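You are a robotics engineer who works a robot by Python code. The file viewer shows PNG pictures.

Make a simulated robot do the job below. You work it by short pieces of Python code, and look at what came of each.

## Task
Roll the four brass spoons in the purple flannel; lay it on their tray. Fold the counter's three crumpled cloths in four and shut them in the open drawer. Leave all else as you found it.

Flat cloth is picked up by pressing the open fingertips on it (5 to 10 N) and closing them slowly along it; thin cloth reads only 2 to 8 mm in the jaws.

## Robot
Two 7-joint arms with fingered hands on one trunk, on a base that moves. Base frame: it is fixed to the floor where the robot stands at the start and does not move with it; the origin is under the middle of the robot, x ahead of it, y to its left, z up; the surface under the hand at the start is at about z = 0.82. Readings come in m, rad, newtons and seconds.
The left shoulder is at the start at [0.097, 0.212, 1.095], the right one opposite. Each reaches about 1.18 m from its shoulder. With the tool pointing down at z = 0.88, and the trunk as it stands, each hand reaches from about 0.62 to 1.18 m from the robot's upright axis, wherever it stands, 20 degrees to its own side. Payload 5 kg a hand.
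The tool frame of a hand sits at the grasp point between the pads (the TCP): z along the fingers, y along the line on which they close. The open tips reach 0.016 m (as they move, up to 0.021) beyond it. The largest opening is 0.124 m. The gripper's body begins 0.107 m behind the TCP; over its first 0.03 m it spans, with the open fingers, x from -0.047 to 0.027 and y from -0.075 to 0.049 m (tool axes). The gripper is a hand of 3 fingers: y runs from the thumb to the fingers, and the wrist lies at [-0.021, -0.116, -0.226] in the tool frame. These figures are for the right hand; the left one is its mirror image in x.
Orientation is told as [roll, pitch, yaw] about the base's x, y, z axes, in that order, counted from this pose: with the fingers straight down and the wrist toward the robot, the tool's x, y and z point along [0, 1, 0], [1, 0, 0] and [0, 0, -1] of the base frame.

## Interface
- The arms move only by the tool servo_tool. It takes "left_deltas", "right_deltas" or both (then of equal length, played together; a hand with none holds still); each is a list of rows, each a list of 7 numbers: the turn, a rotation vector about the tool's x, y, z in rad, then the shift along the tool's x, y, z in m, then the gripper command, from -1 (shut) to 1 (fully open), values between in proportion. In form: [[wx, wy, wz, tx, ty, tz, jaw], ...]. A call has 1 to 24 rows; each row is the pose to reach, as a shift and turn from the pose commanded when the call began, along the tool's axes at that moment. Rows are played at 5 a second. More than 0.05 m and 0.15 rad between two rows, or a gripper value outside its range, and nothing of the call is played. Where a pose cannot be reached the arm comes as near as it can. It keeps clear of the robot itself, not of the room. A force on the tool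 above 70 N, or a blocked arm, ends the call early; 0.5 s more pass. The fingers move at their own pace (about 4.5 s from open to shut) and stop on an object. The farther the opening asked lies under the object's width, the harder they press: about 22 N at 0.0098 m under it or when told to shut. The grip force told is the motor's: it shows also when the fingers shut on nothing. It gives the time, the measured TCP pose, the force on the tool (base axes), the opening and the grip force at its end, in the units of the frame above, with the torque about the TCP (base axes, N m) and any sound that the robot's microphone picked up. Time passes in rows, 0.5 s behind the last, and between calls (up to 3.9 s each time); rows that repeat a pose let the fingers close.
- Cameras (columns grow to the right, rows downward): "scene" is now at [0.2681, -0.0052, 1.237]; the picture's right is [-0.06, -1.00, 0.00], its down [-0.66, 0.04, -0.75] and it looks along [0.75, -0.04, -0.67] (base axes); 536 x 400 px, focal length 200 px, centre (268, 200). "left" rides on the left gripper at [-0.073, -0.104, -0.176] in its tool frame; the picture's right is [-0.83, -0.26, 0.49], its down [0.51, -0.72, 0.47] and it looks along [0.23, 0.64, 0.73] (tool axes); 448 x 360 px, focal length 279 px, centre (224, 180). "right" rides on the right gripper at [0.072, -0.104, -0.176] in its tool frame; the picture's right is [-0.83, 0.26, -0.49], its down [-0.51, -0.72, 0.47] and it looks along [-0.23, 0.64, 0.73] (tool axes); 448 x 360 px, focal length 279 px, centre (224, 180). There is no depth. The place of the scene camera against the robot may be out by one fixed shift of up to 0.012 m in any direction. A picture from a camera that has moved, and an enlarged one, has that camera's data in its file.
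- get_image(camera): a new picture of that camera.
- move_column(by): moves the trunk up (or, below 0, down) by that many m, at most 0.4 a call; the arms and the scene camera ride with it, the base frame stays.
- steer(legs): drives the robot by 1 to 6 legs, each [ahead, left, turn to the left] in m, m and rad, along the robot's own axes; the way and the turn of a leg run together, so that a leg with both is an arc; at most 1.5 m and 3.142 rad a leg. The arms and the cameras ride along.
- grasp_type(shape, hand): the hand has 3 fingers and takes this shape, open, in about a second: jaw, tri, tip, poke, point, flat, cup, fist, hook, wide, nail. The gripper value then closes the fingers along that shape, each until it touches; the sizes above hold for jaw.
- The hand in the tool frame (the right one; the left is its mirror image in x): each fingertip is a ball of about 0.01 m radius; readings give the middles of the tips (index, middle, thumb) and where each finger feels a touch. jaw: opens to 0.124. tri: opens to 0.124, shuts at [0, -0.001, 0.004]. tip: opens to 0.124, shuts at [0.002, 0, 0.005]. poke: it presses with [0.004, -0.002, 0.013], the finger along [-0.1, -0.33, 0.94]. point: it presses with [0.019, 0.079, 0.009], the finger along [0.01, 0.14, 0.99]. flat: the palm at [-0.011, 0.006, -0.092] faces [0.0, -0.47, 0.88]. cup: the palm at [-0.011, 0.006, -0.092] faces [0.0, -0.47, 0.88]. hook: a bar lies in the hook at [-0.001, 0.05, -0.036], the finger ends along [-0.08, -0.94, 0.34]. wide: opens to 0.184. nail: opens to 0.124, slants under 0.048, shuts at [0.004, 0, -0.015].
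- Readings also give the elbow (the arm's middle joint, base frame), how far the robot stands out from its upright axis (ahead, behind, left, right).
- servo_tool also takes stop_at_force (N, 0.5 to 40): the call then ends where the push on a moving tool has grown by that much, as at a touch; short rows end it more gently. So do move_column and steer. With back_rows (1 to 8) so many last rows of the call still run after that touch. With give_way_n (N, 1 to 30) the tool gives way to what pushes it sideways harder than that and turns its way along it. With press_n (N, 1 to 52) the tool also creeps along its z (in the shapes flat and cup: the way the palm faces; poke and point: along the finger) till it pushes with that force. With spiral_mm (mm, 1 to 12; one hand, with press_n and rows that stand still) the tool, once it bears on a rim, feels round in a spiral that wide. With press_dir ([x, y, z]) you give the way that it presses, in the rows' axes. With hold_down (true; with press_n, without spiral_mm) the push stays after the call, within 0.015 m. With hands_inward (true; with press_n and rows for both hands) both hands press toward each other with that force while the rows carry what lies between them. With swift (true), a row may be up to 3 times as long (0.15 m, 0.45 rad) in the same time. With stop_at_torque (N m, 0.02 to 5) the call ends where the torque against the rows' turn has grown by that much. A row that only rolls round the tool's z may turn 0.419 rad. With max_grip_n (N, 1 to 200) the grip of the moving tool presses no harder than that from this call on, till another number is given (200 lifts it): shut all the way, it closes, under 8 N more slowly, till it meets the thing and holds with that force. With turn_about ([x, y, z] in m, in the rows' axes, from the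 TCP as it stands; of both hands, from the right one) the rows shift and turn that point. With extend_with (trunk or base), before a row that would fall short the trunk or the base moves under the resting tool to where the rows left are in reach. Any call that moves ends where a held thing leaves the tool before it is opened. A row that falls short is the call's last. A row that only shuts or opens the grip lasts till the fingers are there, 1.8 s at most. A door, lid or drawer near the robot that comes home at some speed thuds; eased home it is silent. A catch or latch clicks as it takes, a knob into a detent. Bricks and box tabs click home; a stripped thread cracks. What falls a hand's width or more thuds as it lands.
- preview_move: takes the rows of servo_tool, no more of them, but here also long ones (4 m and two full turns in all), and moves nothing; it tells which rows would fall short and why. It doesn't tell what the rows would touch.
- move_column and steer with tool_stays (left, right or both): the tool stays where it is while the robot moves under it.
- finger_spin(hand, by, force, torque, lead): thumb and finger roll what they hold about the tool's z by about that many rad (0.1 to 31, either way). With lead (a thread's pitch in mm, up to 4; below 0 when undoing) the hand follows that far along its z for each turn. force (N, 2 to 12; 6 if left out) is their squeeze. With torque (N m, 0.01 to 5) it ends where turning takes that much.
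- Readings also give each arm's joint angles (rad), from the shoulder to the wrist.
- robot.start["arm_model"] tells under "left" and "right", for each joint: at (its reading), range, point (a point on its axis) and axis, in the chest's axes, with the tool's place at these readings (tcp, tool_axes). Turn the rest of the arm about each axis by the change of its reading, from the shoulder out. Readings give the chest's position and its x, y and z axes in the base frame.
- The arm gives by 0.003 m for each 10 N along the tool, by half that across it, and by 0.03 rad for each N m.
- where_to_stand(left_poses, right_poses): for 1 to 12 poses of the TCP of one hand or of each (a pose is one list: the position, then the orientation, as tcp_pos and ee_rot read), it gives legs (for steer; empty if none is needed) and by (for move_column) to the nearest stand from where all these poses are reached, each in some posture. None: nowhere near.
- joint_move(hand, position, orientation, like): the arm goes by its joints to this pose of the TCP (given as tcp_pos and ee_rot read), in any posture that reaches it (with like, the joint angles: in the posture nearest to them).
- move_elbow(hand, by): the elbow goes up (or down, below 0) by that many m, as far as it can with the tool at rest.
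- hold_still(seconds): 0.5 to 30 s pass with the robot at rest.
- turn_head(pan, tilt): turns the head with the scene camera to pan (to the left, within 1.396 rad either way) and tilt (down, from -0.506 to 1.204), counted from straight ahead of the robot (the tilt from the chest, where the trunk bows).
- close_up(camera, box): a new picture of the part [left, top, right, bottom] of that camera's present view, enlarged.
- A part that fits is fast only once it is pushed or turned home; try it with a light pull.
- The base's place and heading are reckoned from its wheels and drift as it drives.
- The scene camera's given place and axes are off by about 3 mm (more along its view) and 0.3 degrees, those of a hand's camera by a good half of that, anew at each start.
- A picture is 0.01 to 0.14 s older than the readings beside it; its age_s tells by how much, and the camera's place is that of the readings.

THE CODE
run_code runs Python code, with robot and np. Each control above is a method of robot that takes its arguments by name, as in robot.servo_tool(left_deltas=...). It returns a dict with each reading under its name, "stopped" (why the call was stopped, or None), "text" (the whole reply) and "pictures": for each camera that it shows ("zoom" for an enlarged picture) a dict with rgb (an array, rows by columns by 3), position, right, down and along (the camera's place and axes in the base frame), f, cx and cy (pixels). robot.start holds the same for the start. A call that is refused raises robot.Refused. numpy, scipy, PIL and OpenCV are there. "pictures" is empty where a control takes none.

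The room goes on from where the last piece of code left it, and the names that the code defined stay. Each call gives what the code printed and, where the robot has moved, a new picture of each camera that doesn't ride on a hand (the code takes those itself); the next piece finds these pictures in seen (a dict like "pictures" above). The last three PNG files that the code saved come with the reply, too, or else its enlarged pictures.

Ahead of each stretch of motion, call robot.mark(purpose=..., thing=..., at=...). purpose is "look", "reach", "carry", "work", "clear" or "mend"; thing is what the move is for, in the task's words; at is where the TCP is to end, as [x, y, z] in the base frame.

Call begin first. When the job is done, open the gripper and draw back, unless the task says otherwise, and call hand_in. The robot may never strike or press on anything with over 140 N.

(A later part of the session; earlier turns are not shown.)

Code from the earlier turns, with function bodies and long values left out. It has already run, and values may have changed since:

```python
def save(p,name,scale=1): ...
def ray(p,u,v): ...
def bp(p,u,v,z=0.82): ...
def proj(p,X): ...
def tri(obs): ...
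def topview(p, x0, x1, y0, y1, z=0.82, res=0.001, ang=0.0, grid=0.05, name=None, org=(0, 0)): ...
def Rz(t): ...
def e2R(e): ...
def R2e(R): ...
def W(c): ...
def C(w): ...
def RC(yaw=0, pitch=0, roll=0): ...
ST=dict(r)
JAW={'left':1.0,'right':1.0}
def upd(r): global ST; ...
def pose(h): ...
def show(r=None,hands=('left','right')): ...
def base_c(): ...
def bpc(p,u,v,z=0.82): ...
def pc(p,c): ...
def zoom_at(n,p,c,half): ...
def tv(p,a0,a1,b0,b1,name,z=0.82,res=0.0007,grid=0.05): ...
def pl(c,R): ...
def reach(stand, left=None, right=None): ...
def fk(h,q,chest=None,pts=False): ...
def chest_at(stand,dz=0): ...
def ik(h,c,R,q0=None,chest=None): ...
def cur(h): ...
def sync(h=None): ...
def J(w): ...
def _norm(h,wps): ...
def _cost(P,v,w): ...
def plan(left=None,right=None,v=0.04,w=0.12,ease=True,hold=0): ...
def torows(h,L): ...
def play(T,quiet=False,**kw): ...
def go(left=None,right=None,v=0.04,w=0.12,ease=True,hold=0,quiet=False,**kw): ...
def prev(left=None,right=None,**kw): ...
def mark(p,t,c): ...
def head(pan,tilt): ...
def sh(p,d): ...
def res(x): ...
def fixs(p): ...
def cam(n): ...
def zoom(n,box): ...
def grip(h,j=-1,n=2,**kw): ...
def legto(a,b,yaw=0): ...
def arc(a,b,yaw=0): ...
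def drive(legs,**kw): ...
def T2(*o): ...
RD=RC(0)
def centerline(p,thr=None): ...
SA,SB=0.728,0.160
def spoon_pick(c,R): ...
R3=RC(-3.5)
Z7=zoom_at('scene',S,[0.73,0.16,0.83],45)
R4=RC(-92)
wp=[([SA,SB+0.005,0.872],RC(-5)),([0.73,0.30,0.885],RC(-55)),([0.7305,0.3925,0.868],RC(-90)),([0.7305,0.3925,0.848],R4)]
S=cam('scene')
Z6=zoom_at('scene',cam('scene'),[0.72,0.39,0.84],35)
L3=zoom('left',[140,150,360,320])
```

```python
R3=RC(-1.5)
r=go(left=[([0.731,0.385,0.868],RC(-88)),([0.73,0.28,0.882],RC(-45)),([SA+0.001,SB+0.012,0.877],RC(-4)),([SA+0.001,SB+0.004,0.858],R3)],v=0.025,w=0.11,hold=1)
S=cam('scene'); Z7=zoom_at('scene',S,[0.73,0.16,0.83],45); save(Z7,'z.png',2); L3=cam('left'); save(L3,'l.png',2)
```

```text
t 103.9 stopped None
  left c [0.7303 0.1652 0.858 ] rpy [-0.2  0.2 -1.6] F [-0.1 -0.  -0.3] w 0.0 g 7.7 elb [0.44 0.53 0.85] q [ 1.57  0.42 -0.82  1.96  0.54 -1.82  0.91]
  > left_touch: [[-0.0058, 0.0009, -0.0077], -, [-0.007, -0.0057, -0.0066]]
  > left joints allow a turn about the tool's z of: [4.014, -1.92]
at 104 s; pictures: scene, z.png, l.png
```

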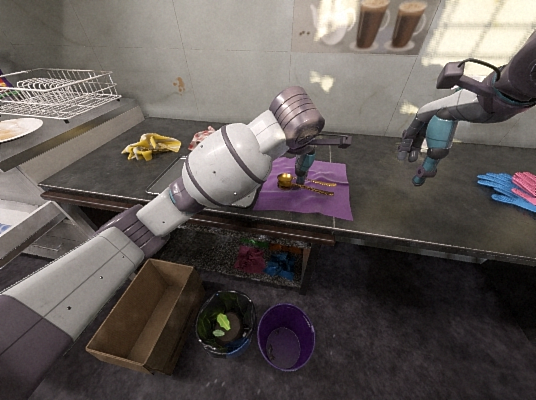

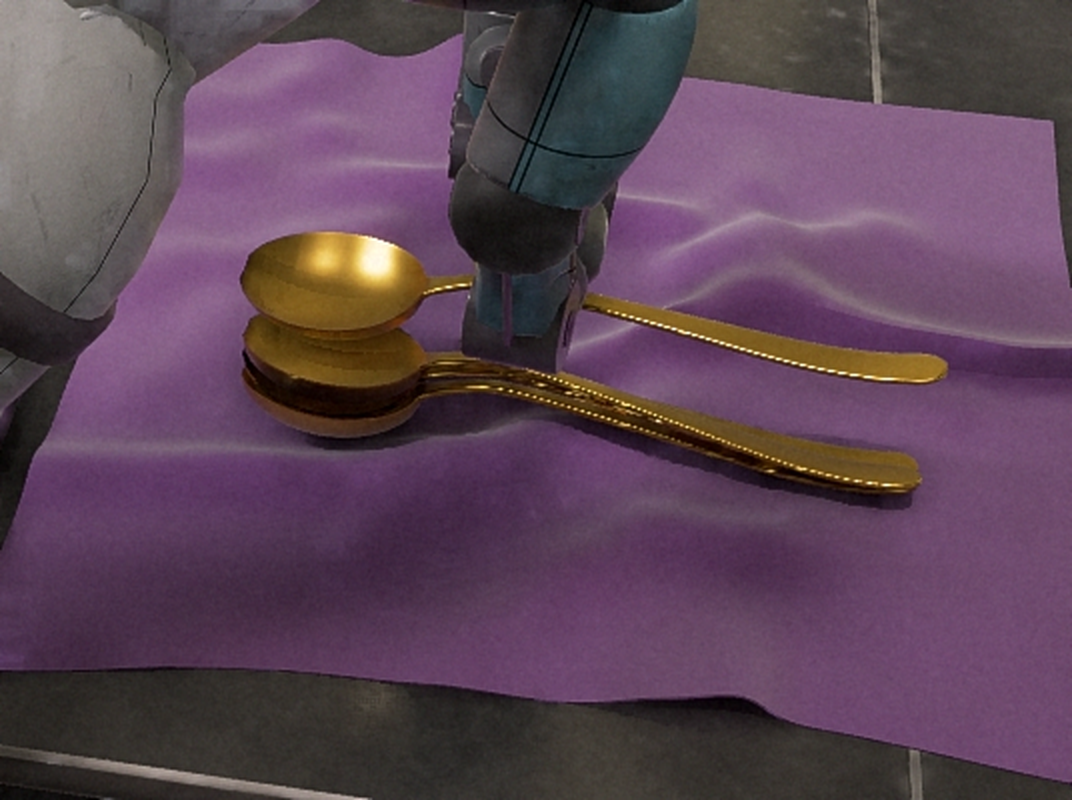

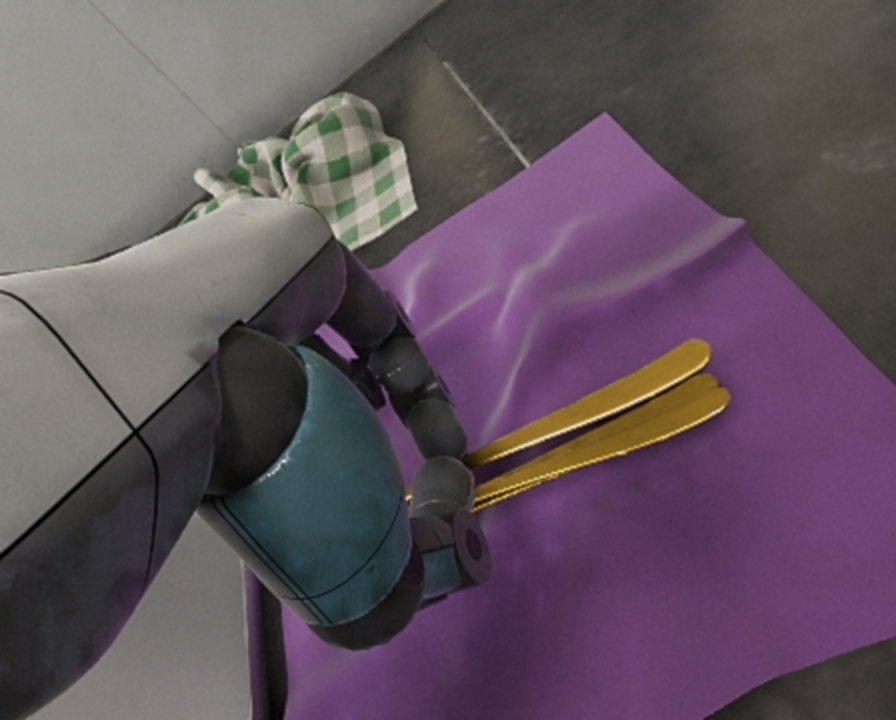

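```python
R3=RC(-2.5)
r=go(left=[([SA,SB+0.004,0.847],R3),([SA,SB+0.004,0.835],R3)],v=0.0035,ease=False,stop_at_force=0.9)
Z7=zoom_at('scene',S,[0.73,0.16,0.83],45); save(Z7,'z0.png',2)
mark('clear','brass spoon 4',[0.70,0.24,0.89])
grip('left',J(0.02),1,quiet=True)
r=go(left=[([SA,SB+0.006,0.875],R3),([0.68,0.27,0.89],RD)],v=0.03)
S=cam('scene'); Z7=zoom_at('scene',S,[0.75,0.15,0.83],60); save(Z7,'z.png',2); L3=cam('left'); save(L3,'l.png',2)
```

```text
t 105.8 stopped stopped in row 7 (left hand): the force on the tool changed by as much as was asked; the commanded pose now lies on the row's line, as far along as the tool got
  left c [0.7275 0.1633 0.8414] rpy [ 0.4 -0.2 -2.3] F [ 0.3  0.  -0.5] w 0.0 g 4.6 elb [0.44 0.53 0.84] q [ 1.55  0.43 -0.84  1.97  0.52 -1.79  0.9 ]
  > left_touch: [[-0.0065, 0.0008, -0.0074], -, [-0.004, -0.0034, -0.0072]]
  > left joints allow a turn about the tool's z of: [4.014, -2.269]
  > stopped in row 7 (left hand): the force on the tool changed by as much as was asked; the commanded pose now lies on the row's line, as far along as the tool got
t 108.9 stopped None
  left c [0.6805 0.2704 0.8896] rpy [-0.3 -0.1  0. ] F [ 0.4 -0.4  0.2] w 0.0206 g 0.0 elb [0.4  0.63 0.88] q [ 1.55  0.65 -0.72  2.15  0.7  -1.84  0.94]
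  > left joints allow a turn about the tool's z of: [4.014, -1.745]
at 109 s; pictures: scene, z0.png, z.png, l.png
```

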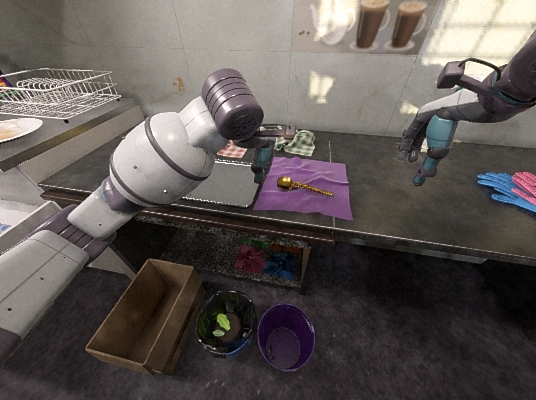

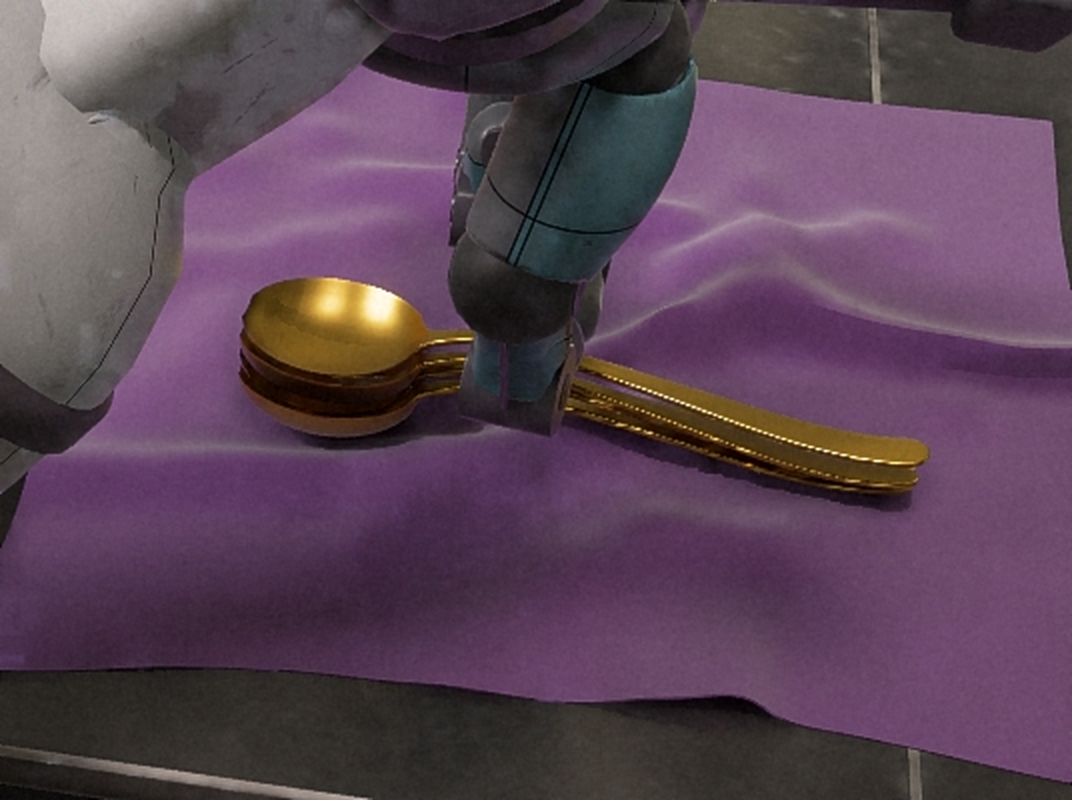

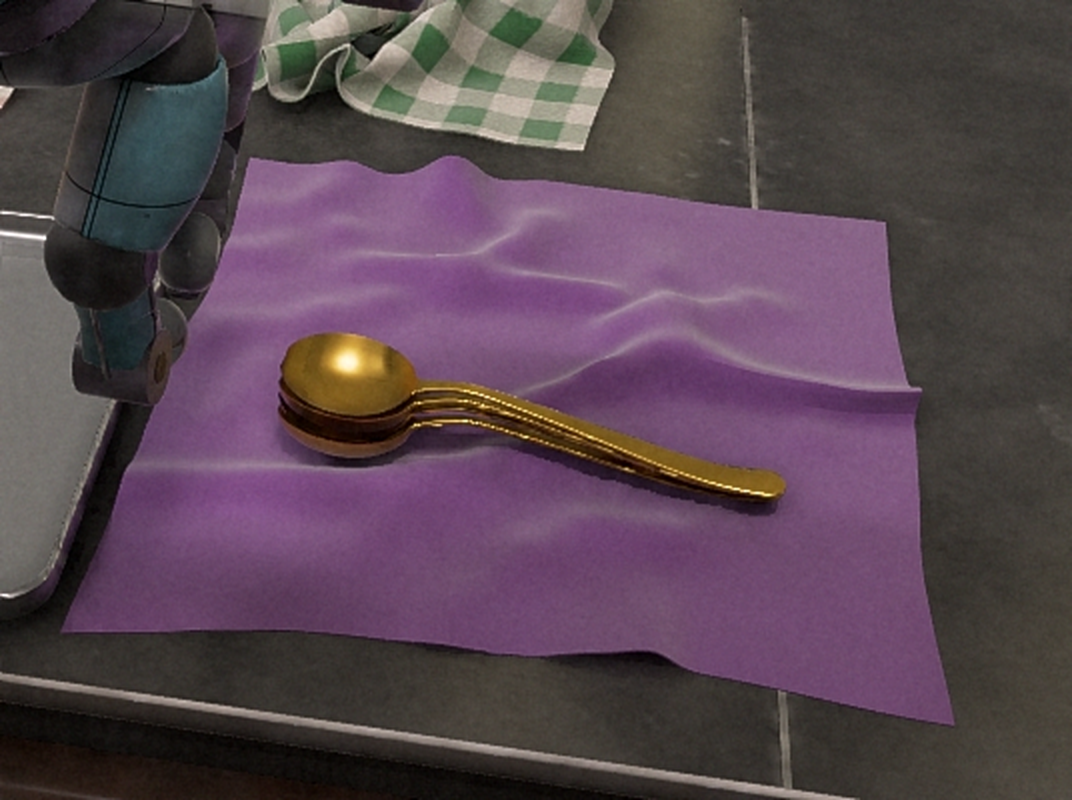

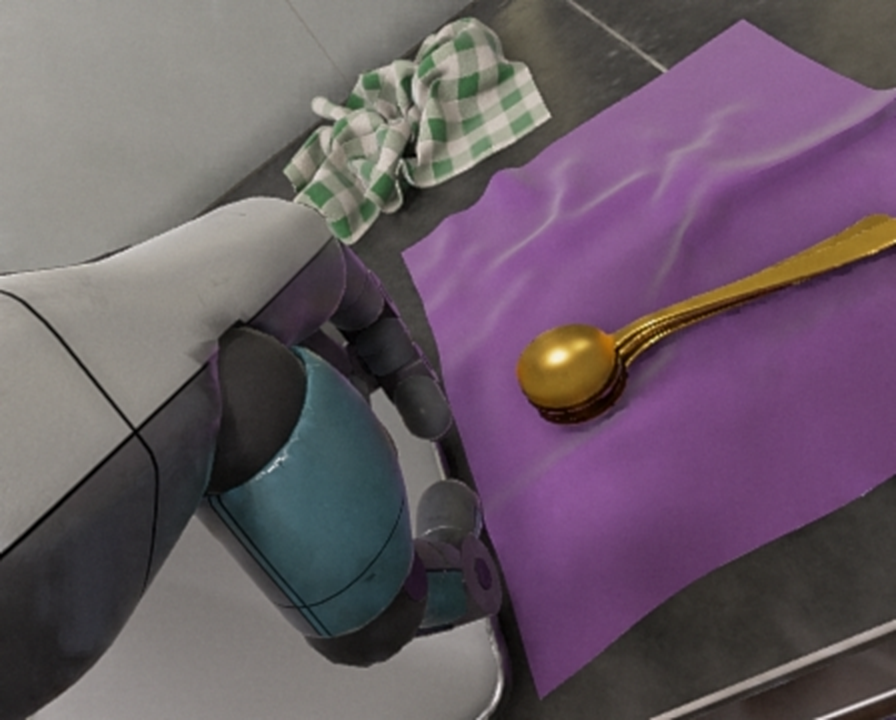

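```python
print([bpc(L3,u/2,v/2,0.821) for u,v in [(541,700),(620,637),(700,580),(402,254),(741,19)]])
R2=cam('right'); save(R2,'r.png',2)
print([bpc(R2,u/2,v/2,0.819) for u,v in [(166,552),(80,505),(0,463),(353,241)]])
tv(Z7,0.58,0.96,-0.03,0.33,'t.png',res=0.0005,grid=0.02)
prev(left=[([0.648,0.265,0.85],RC(-12)),([0.75,0.265,0.87],RC(-12,30))],right=[([0.655,0.035,0.85],RC(12)),([0.75,0.035,0.86],RC(12,30))])
```

```text
[array([0.6115, 0.2863, 0.821 ]), array([0.6208, 0.2467, 0.821 ]), array([0.6277, 0.2089, 0.821 ]), array([0.9032, 0.2799, 0.821 ]), array([0.9094, 0.0153, 0.821 ])]
[array([0.6364, 0.0101, 0.819 ]), array([0.6407, 0.0604, 0.819 ]), array([0.6438, 0.1039, 0.819 ]), array([0.9227, 0.0106, 0.819 ])]
12 rows: every row is in reach
left fingertips at the last pose, as now bent (base frame): [[0.813, -0.005, 0.872], [0.823, 0.01, 0.921], [0.785, 0.014, 0.894]]
right fingertips at the last pose, as now bent (base frame): [[0.76, -0.202, 0.833], [0.757, -0.226, 0.833], [0.681, -0.201, 0.881]]
at 109 s; pictures: scene, r.png, t.png
```

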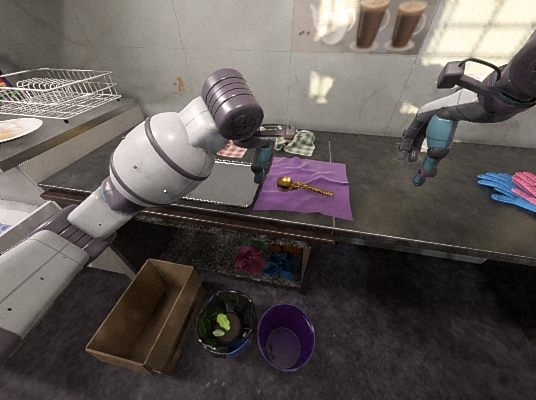

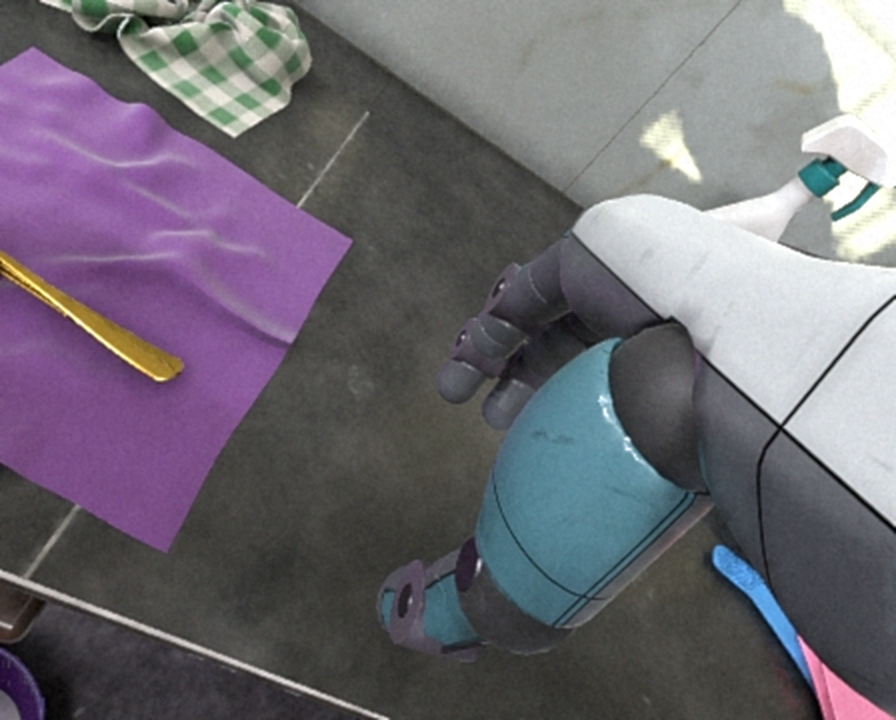

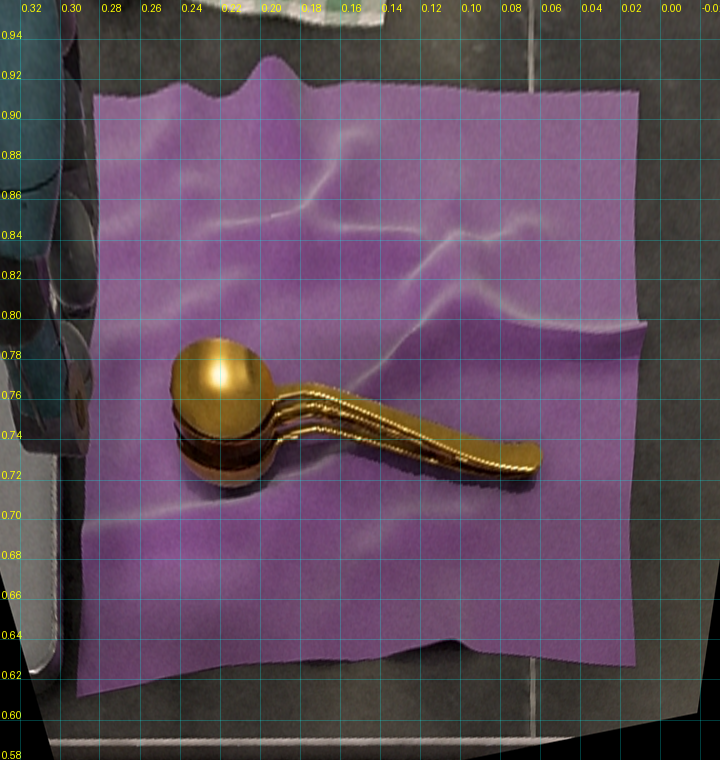

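```python
def shape(h,s):
    upd(robot.grasp_type(shape=s,hand=h)); JAW[h]=1.0; sync(h)
PL=np.array([0.650,0.260,0.848]); PR=np.array([0.670,0.040,0.848]); RLh=RC(-8); RRh=RC(8)
mark('reach','purple flannel',PL)
shape('left','jaw')
go(left=[([0.665,0.264,0.885],RLh,J(0.036)),(PL,RLh,J(0.036))],right=[([0.667,0.02,0.90],RRh,J(0.036)),(PR,RRh,J(0.036))],v=0.018,max_grip_n=200)
print(ST['left_fingertips'],ST['right_fingertips'])
S=cam('scene'); Z7=zoom_at('scene',S,[0.70,0.15,0.83],70); save(Z7,'z.png',2); L3=cam('left'); save(L3,'l.png',2); R2=cam('right'); save(R2,'r.png',2)
```

```text
t 112.8 stopped None
  left c [0.6505 0.2603 0.8484] rpy [ 0.1  0.  -7.9] F [ 0.2 -0.   0.1] w 0.0347 g 0.1 elb [0.37 0.64 0.85] q [ 1.46  0.7  -0.74  2.22  0.7  -1.74  0.86]
  right c [0.6705 0.0402 0.8483] rpy [-0.2  0.1  7.8] F [ 0.1 -0.2  0.4] w 0.0342 g 0.1 elb [ 0.4  -0.4   0.98] q [ 1.83  0.83 -1.19  2.16 -2.3   1.5  -2.05]
  > left joints allow a turn about the tool's z of: [4.014, -1.745]
  > right joints allow a turn about the tool's z of: [5.236, -0.698]
[[-0.0084, 0.0271, 0.005], [0.0142, 0.0266, 0.0052], [0.0004, -0.0288, 0.0029]] [[0.008, 0.0277, 0.0052], [-0.0169, 0.0275, 0.0053], [0.0001, -0.0291, 0.0041]]
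at 113 s; pictures: scene, z.png, l.png, r.png
```

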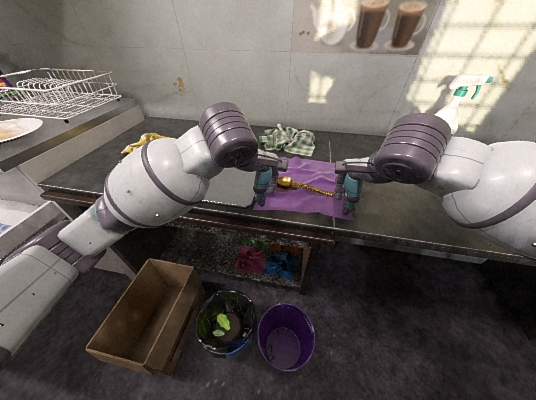

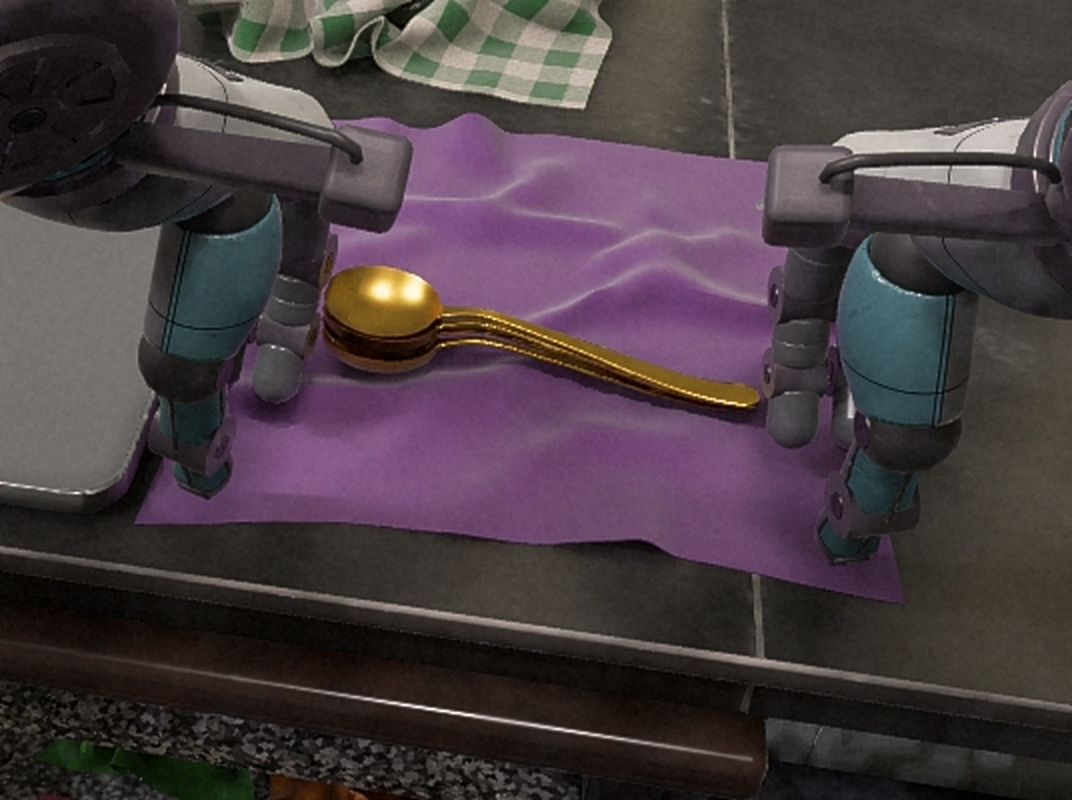

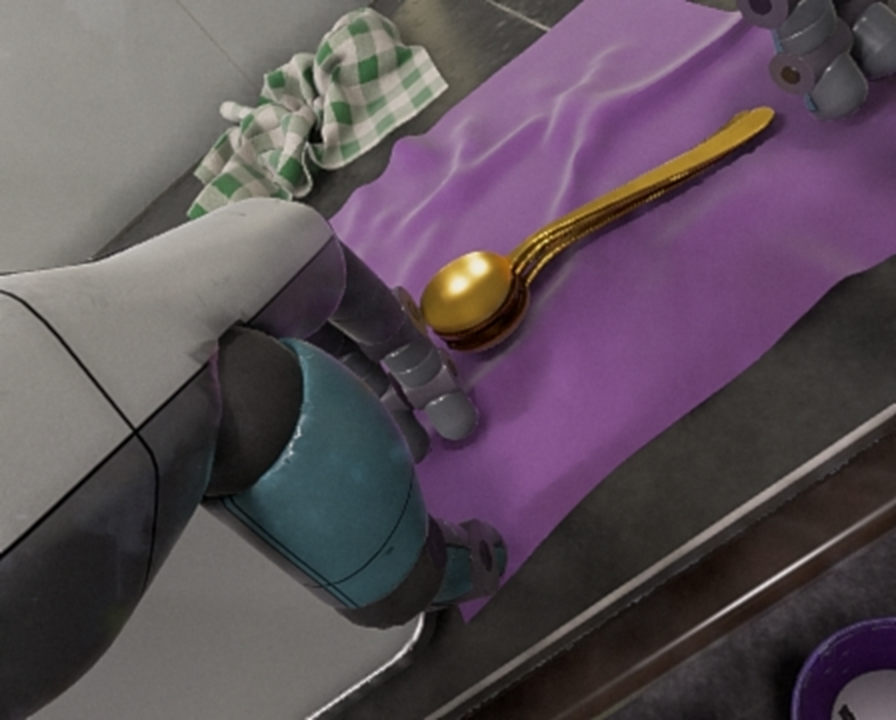

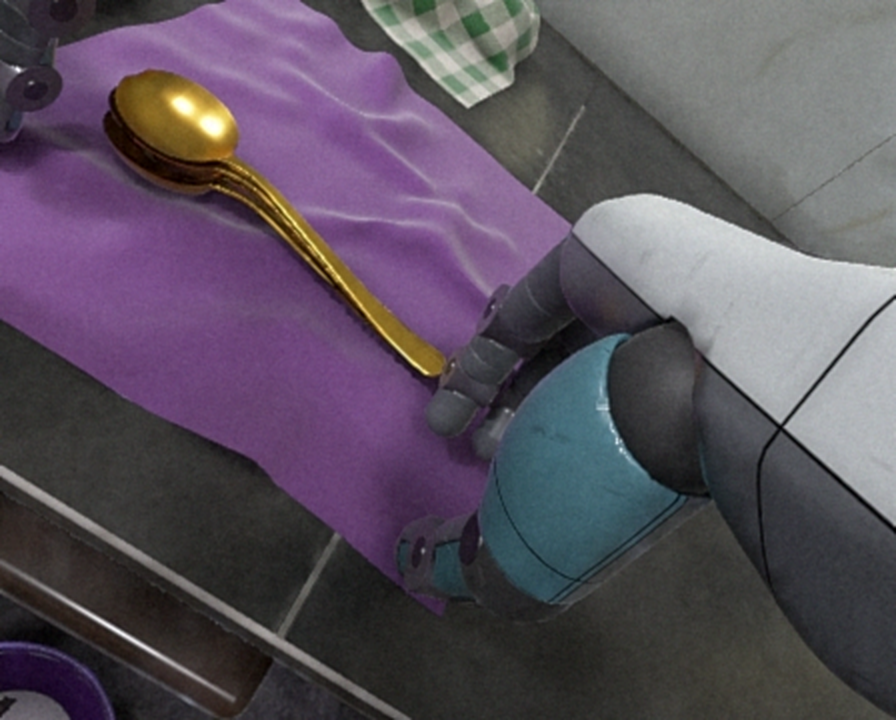

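```python
print(bpc(R2,441/2,614/2,0.82),bpc(L3,467/2,623/2,0.821))
def press(hs,N=6,n=6,**kw):
    T={h:[(cur(h)[0],cur(h)[1],JAW[h])]*n for h in hs}
    return play(T,press_n=N,**kw)
def pinch(hs,N=6,n0=5,shift=None,step=0.007,**kw):
    w0=max((JAW[h]+1)/2*0.124 for h in hs); n=int(np.ceil(w0/step))
    T={}
    for h in hs:
        c,R=cur(h); s=np.array((shift or {}).get(h,[0,0,0]),float)
        T[h]=[(c,R,JAW[h])]*n0+[(c+s*(i+1)/n,R,JAW[h]+(-1-JAW[h])*(i+1)/n) for i in range(n)]+[(c+s,R,-1)]
    return play(T,press_n=N,**kw)
go(left=[([0.649,0.260,0.838],RLh)],right=[([0.668,0.040,0.837],RRh)],v=0.01,quiet=True)
r=pinch(('left','right'))
print(ST['left_fingertips'],ST['right_fingertips'])
S=cam('scene'); Z7=zoom_at('scene',S,[0.70,0.15,0.83],70); save(Z7,'z.png',2); L3=cam('left'); save(L3,'l.png',2); R2=cam('right'); save(R2,'r.png',2)
```

```text
[0.6368 0.0105 0.82  ] [0.6108 0.2861 0.821 ]
t 116.3 stopped stopped in row 7 (right hand): the held thing left the tool; the commanded pose is now the measured one
  left c [0.6474 0.2596 0.8315] rpy [ 0.1 -0.1 -8.3] F [ 0.7 -0.3  3. ] w 0.0155 g 7.2 elb [0.36 0.64 0.85] q [ 1.43  0.7  -0.74  2.22  0.68 -1.71  0.85]
  right c [0.667  0.0407 0.8354] rpy [ 0.2 -0.2  8.2] F [-0.3  0.1  8.5] w 0.0219 g 0.1 elb [ 0.39 -0.4   0.97] q [ 1.81  0.83 -1.2   2.17 -2.32  1.48 -2.05]
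  > left_touch: [[-0.0133, 0.0119, 0.0154], -, -]
  > right_touch: [-, -, [0.0046, -0.0263, 0.0162]]
  > left joints allow a turn about the tool's z of: [4.014, -1.745]
  > right joints allow a turn about the tool's z of: [5.236, -0.698]
  > stopped in row 7 (right hand): the held thing left the tool; the commanded pose is now the measured one
[[-0.0088, 0.0116, 0.0032], [0.015, 0.0164, 0.0043], [-0.0009, -0.0123, 0.0011]] [[0.0073, 0.0211, 0.0044], [-0.0152, 0.0205, 0.0061], [0.0004, -0.0216, 0.0031]]
at 117 s; pictures: scene, z.png, l.png, r.png
```

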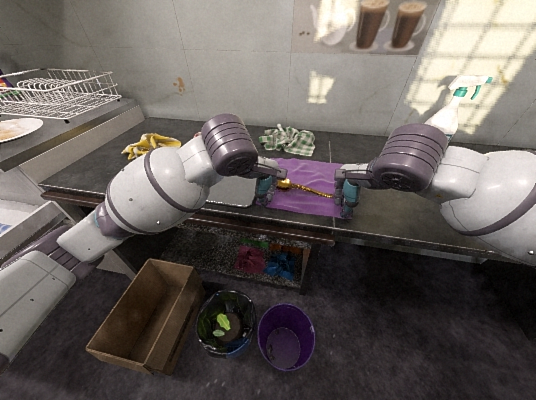

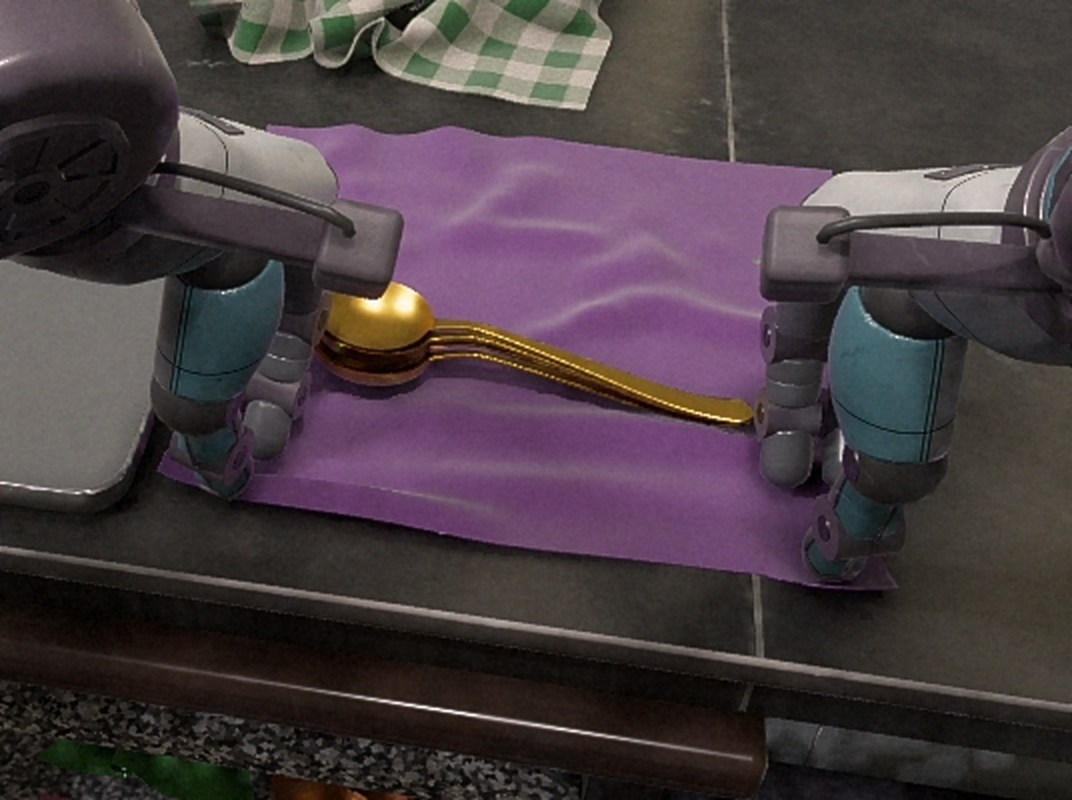

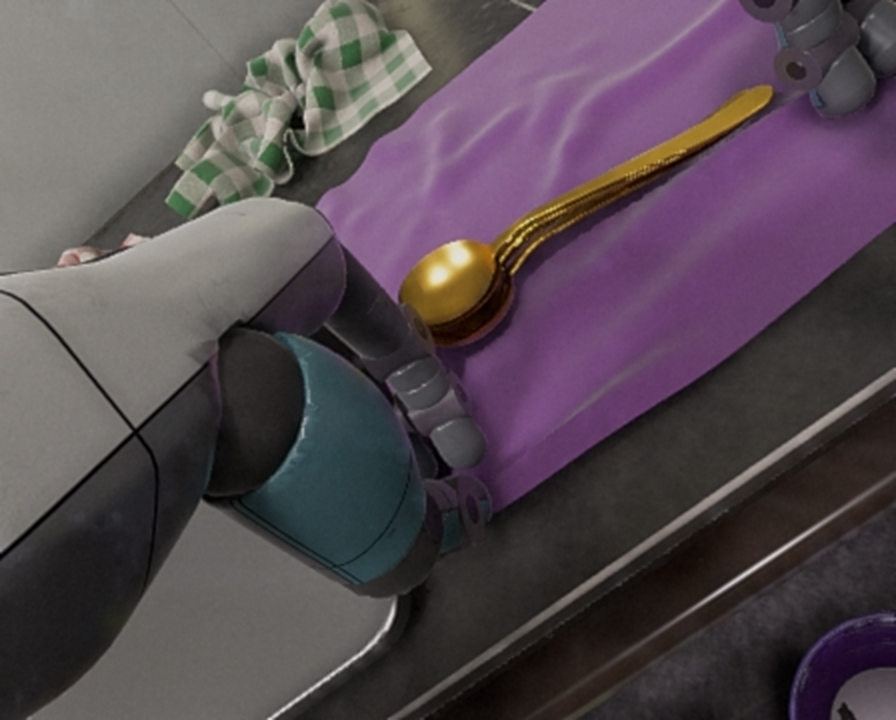

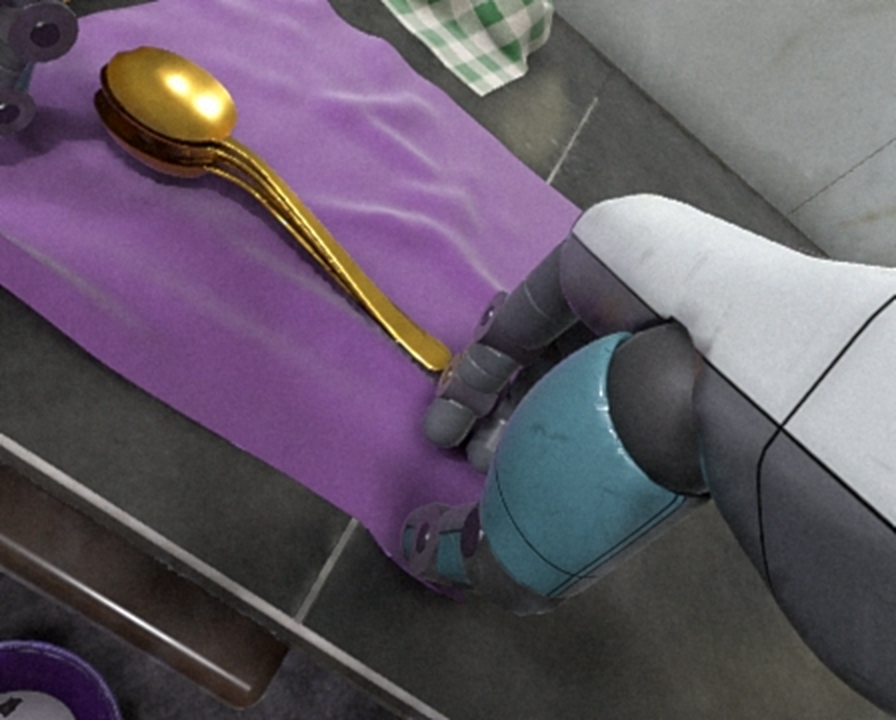

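```python
T={h:[(cur(h)[0],cur(h)[1],j) for j in (J(0.012),-1,-1)] for h in('left','right')}
T['left']=[(cur('left')[0],cur('left')[1],-1)]*3
r=play(T,press_n=6)
print(ST['left_fingertips'],ST['right_fingertips'])
S=cam('scene'); Z7=zoom_at('scene',S,[0.70,0.15,0.83],70); save(Z7,'z.png',2); L3=zoom('left',[150,150,350,310]); save(L3,'l.png',2); R2=zoom('right',[100,150,300,310]); save(R2,'r.png',2)
```

```text
t 119.1 stopped None
  left c [0.6484 0.26   0.8315] rpy [ 0.1 -0.2 -8.3] F [0.6 0.7 5.8] w 0.0026 g 22.4 elb [0.36 0.64 0.85] q [ 1.43  0.7  -0.74  2.22  0.68 -1.7   0.85]
  right c [0.6678 0.0413 0.8333] rpy [ 0.3 -0.1  8.2] F [-0.1  0.4  5.9] w 0.0043 g 22.0 elb [ 0.39 -0.4   0.97] q [ 1.81  0.83 -1.2   2.17 -2.32  1.47 -2.05]
  > left joints allow a turn about the tool's z of: [4.014, -1.745]
  > right joints allow a turn about the tool's z of: [5.236, -0.698]
[[-0.0104, 0.0069, 0.004], [0.0136, 0.0069, 0.0031], [0.0004, -0.0049, 0.0008]] [[0.008, 0.007, 0.003], [-0.0164, 0.0077, 0.0033], [-0.0002, -0.0055, 0.0004]]
at 120 s; pictures: scene, z.png, l.png, r.png
```

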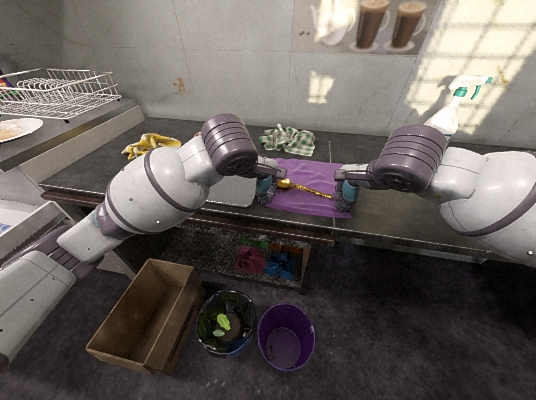

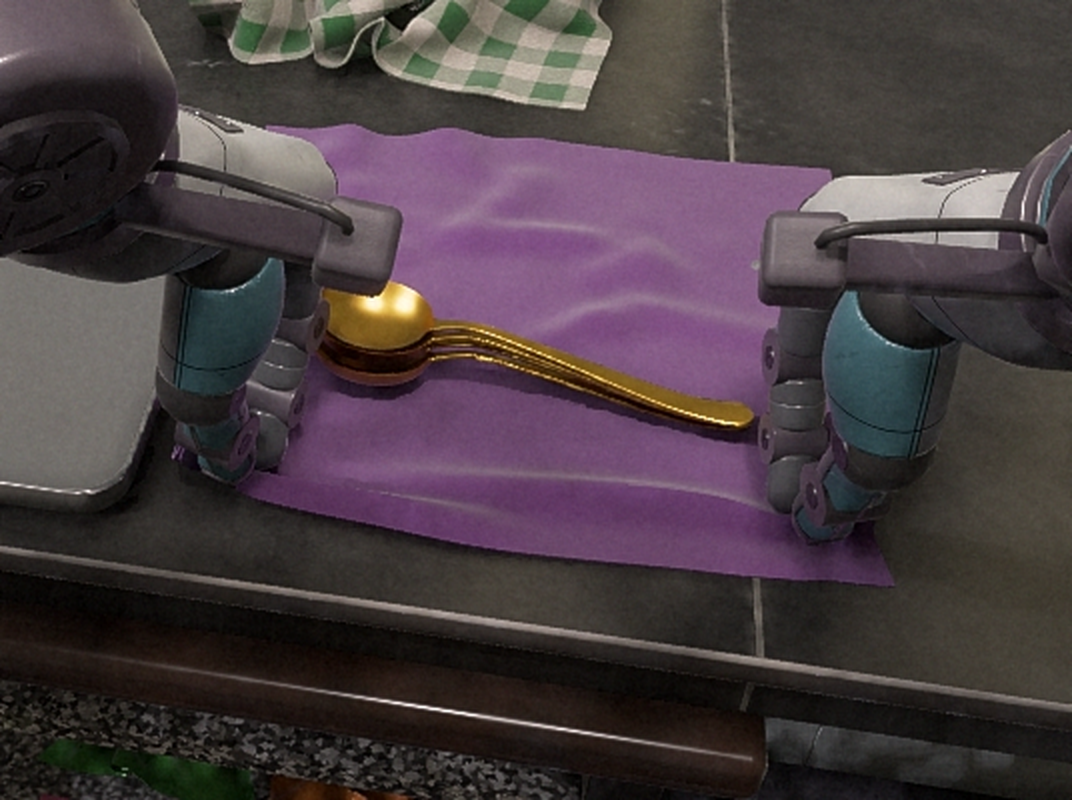

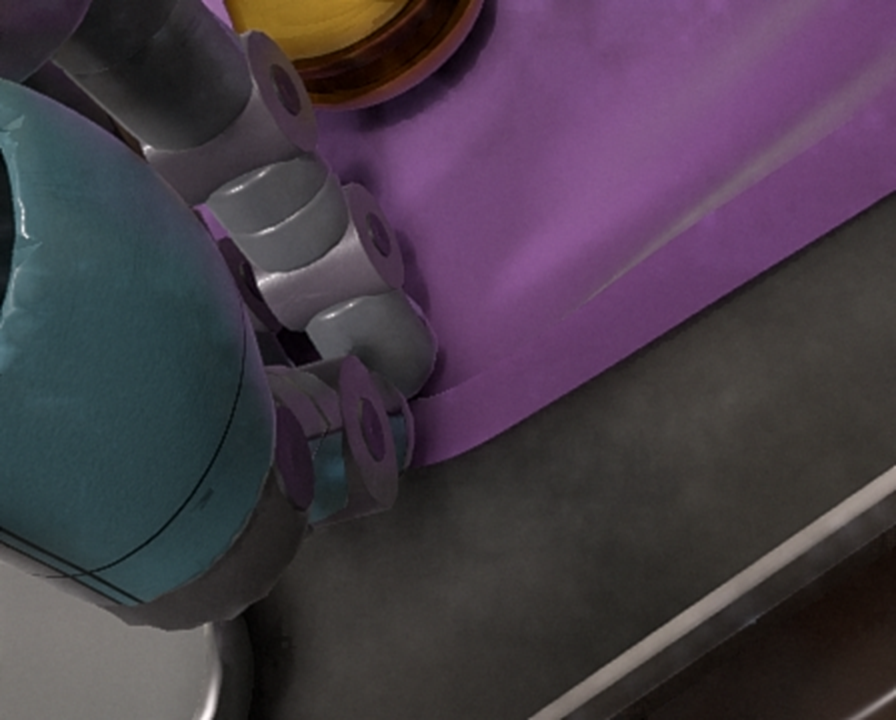

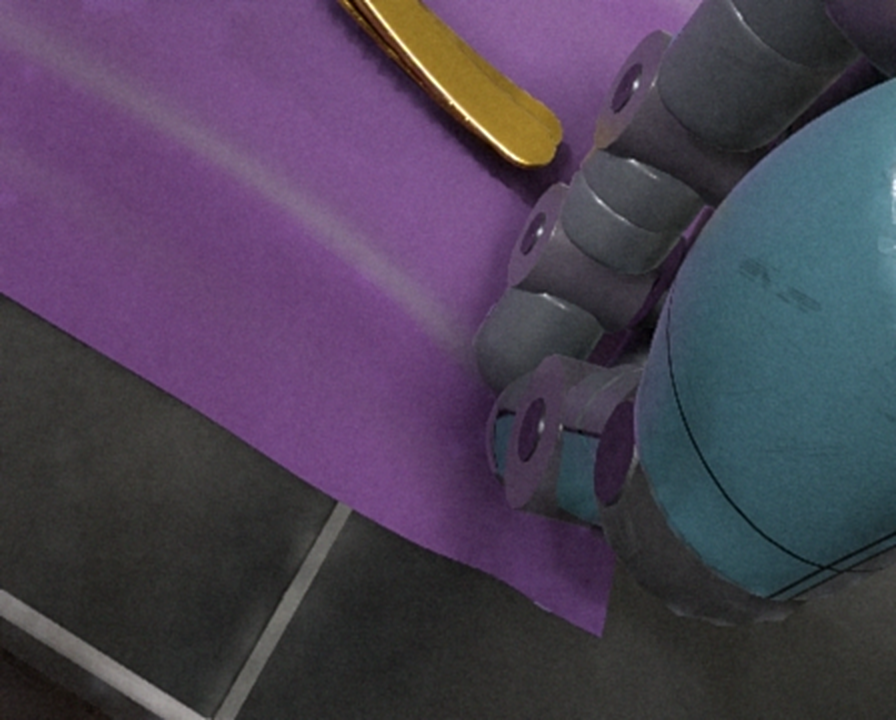

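```python
mark('work','purple flannel',[0.745,0.26,0.865])
go(left=[([0.660,0.260,0.866],RC(-8,5))],right=[([0.675,0.041,0.862],RC(8,5))],v=0.012)
S=cam('scene'); Z7=zoom_at('scene',S,[0.70,0.15,0.83],70); save(Z7,'z.png',2); L3=cam('left'); save(L3,'l.png',2); R2=cam('right'); save(R2,'r.png',2)
```

```text
t 121.7 stopped None
  left c [0.6602 0.2591 0.8643] rpy [-0.2  5.  -8.2] F [ 0.2 -0.3 -0.1] w 0.0014 g 22.1 elb [0.39 0.63 0.87] q [ 1.52  0.65 -0.72  2.14  0.79 -1.81  0.83]
  right c [0.6749 0.04   0.859 ] rpy [-0.3  5.2  8.2] F [ 0.2 -0.2  0. ] w 0.0 g 22.6 elb [ 0.41 -0.39  0.99] q [ 1.87  0.8  -1.18  2.1  -2.18  1.55 -2.1 ]
  > left joints allow a turn about the tool's z of: [3.84, -1.92]
  > right joints allow a turn about the tool's z of: [5.411, -0.698]
at 123 s; pictures: scene, z.png, l.png, r.png
```

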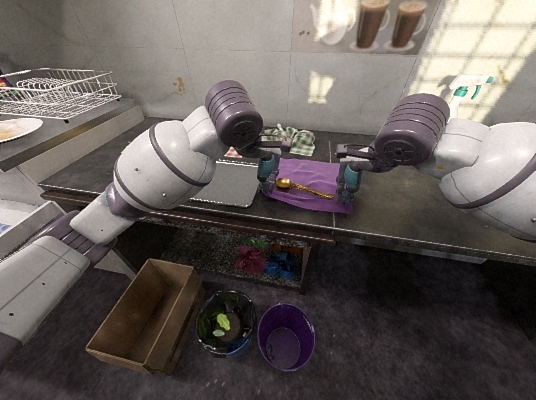

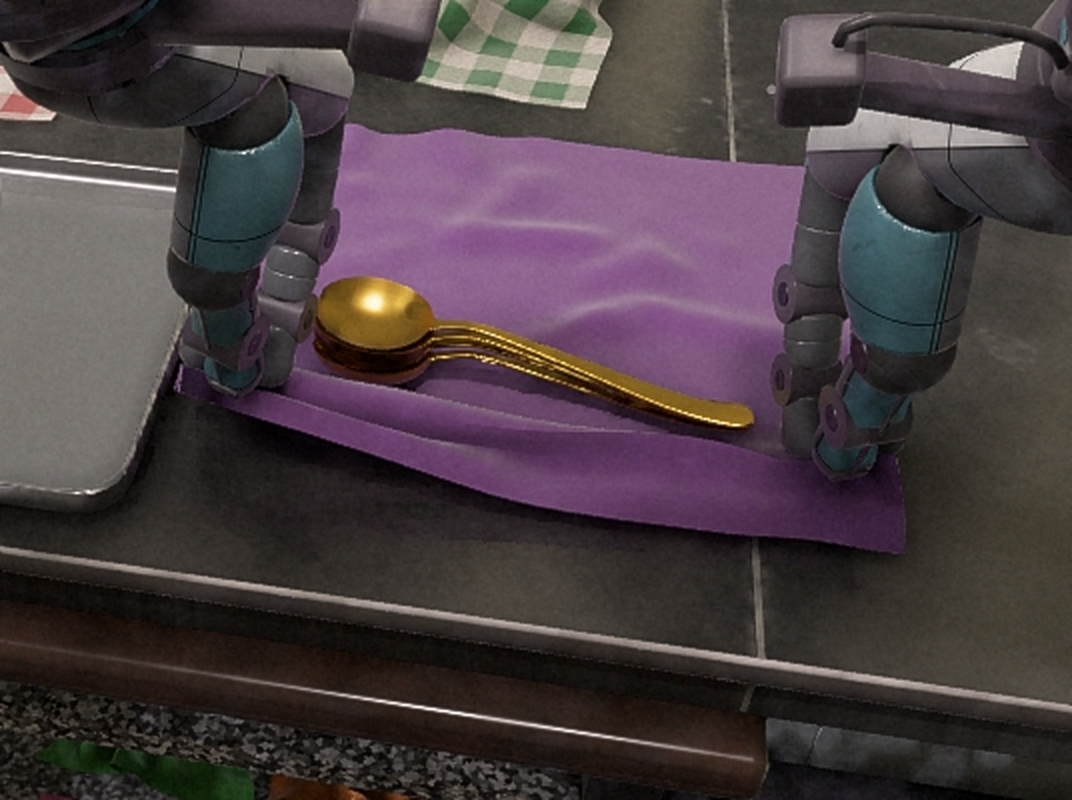

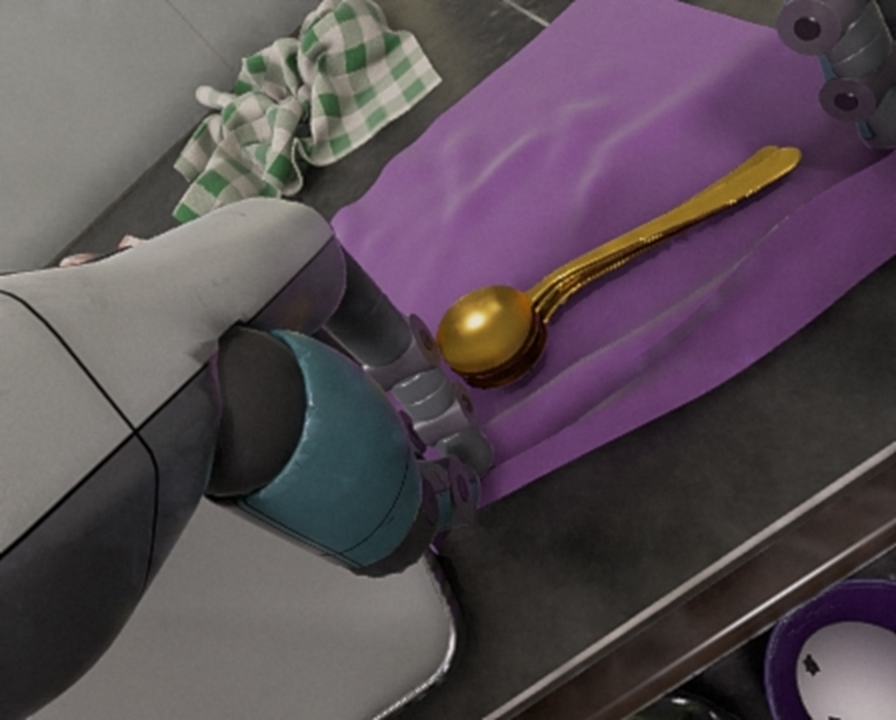

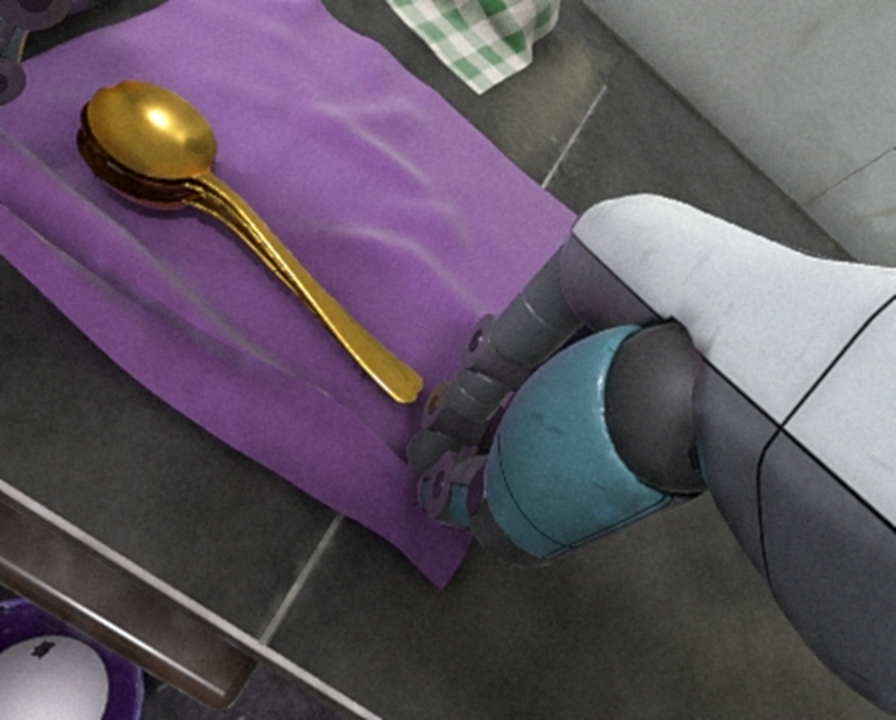

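```python
go(left=[([0.690,0.259,0.888],RC(-8,12)),([0.725,0.258,0.890],RC(-8,20)),([0.756,0.258,0.872],RC(-8,25))],
   right=[([0.705,0.041,0.877],RC(8,12)),([0.74,0.042,0.877],RC(8,20)),([0.772,0.042,0.858],RC(8,25))],v=0.012)
S=cam('scene'); Z7=zoom_at('scene',S,[0.73,0.15,0.83],70); save(Z7,'z.png',2); L3=cam('left'); save(L3,'l.png',2); R2=cam('right'); save(R2,'r.png',2)
```

```text
t 125.0 stopped stopped in row 9 (left hand): the held thing left the tool; the commanded pose is now the measured one
  left c [0.7339 0.2586 0.8874] rpy [ 0.3 21.8 -7.9] F [ 0.6 -0.1  0. ] w 0.0014 g 10.4 elb [0.46 0.6  0.97] q [ 1.85  0.61 -0.98  1.73  1.12 -1.8   0.78]
  right c [0.7496 0.0418 0.8751] rpy [ 0.3 21.   8.1] F [0.3 0.2 0. ] w 0.0 g 21.9 elb [ 0.47 -0.32  1.01] q [ 1.96  0.63 -1.17  1.69 -1.94  1.66 -2.32]
  > left joints allow a turn about the tool's z of: [2.443, -2.269]
  > right joints allow a turn about the tool's z of: [2.269, -0.524]
  > stopped in row 9 (left hand): the held thing left the tool; the commanded pose is now the measured one
at 126 s; pictures: scene, z.png, l.png, r.png
```

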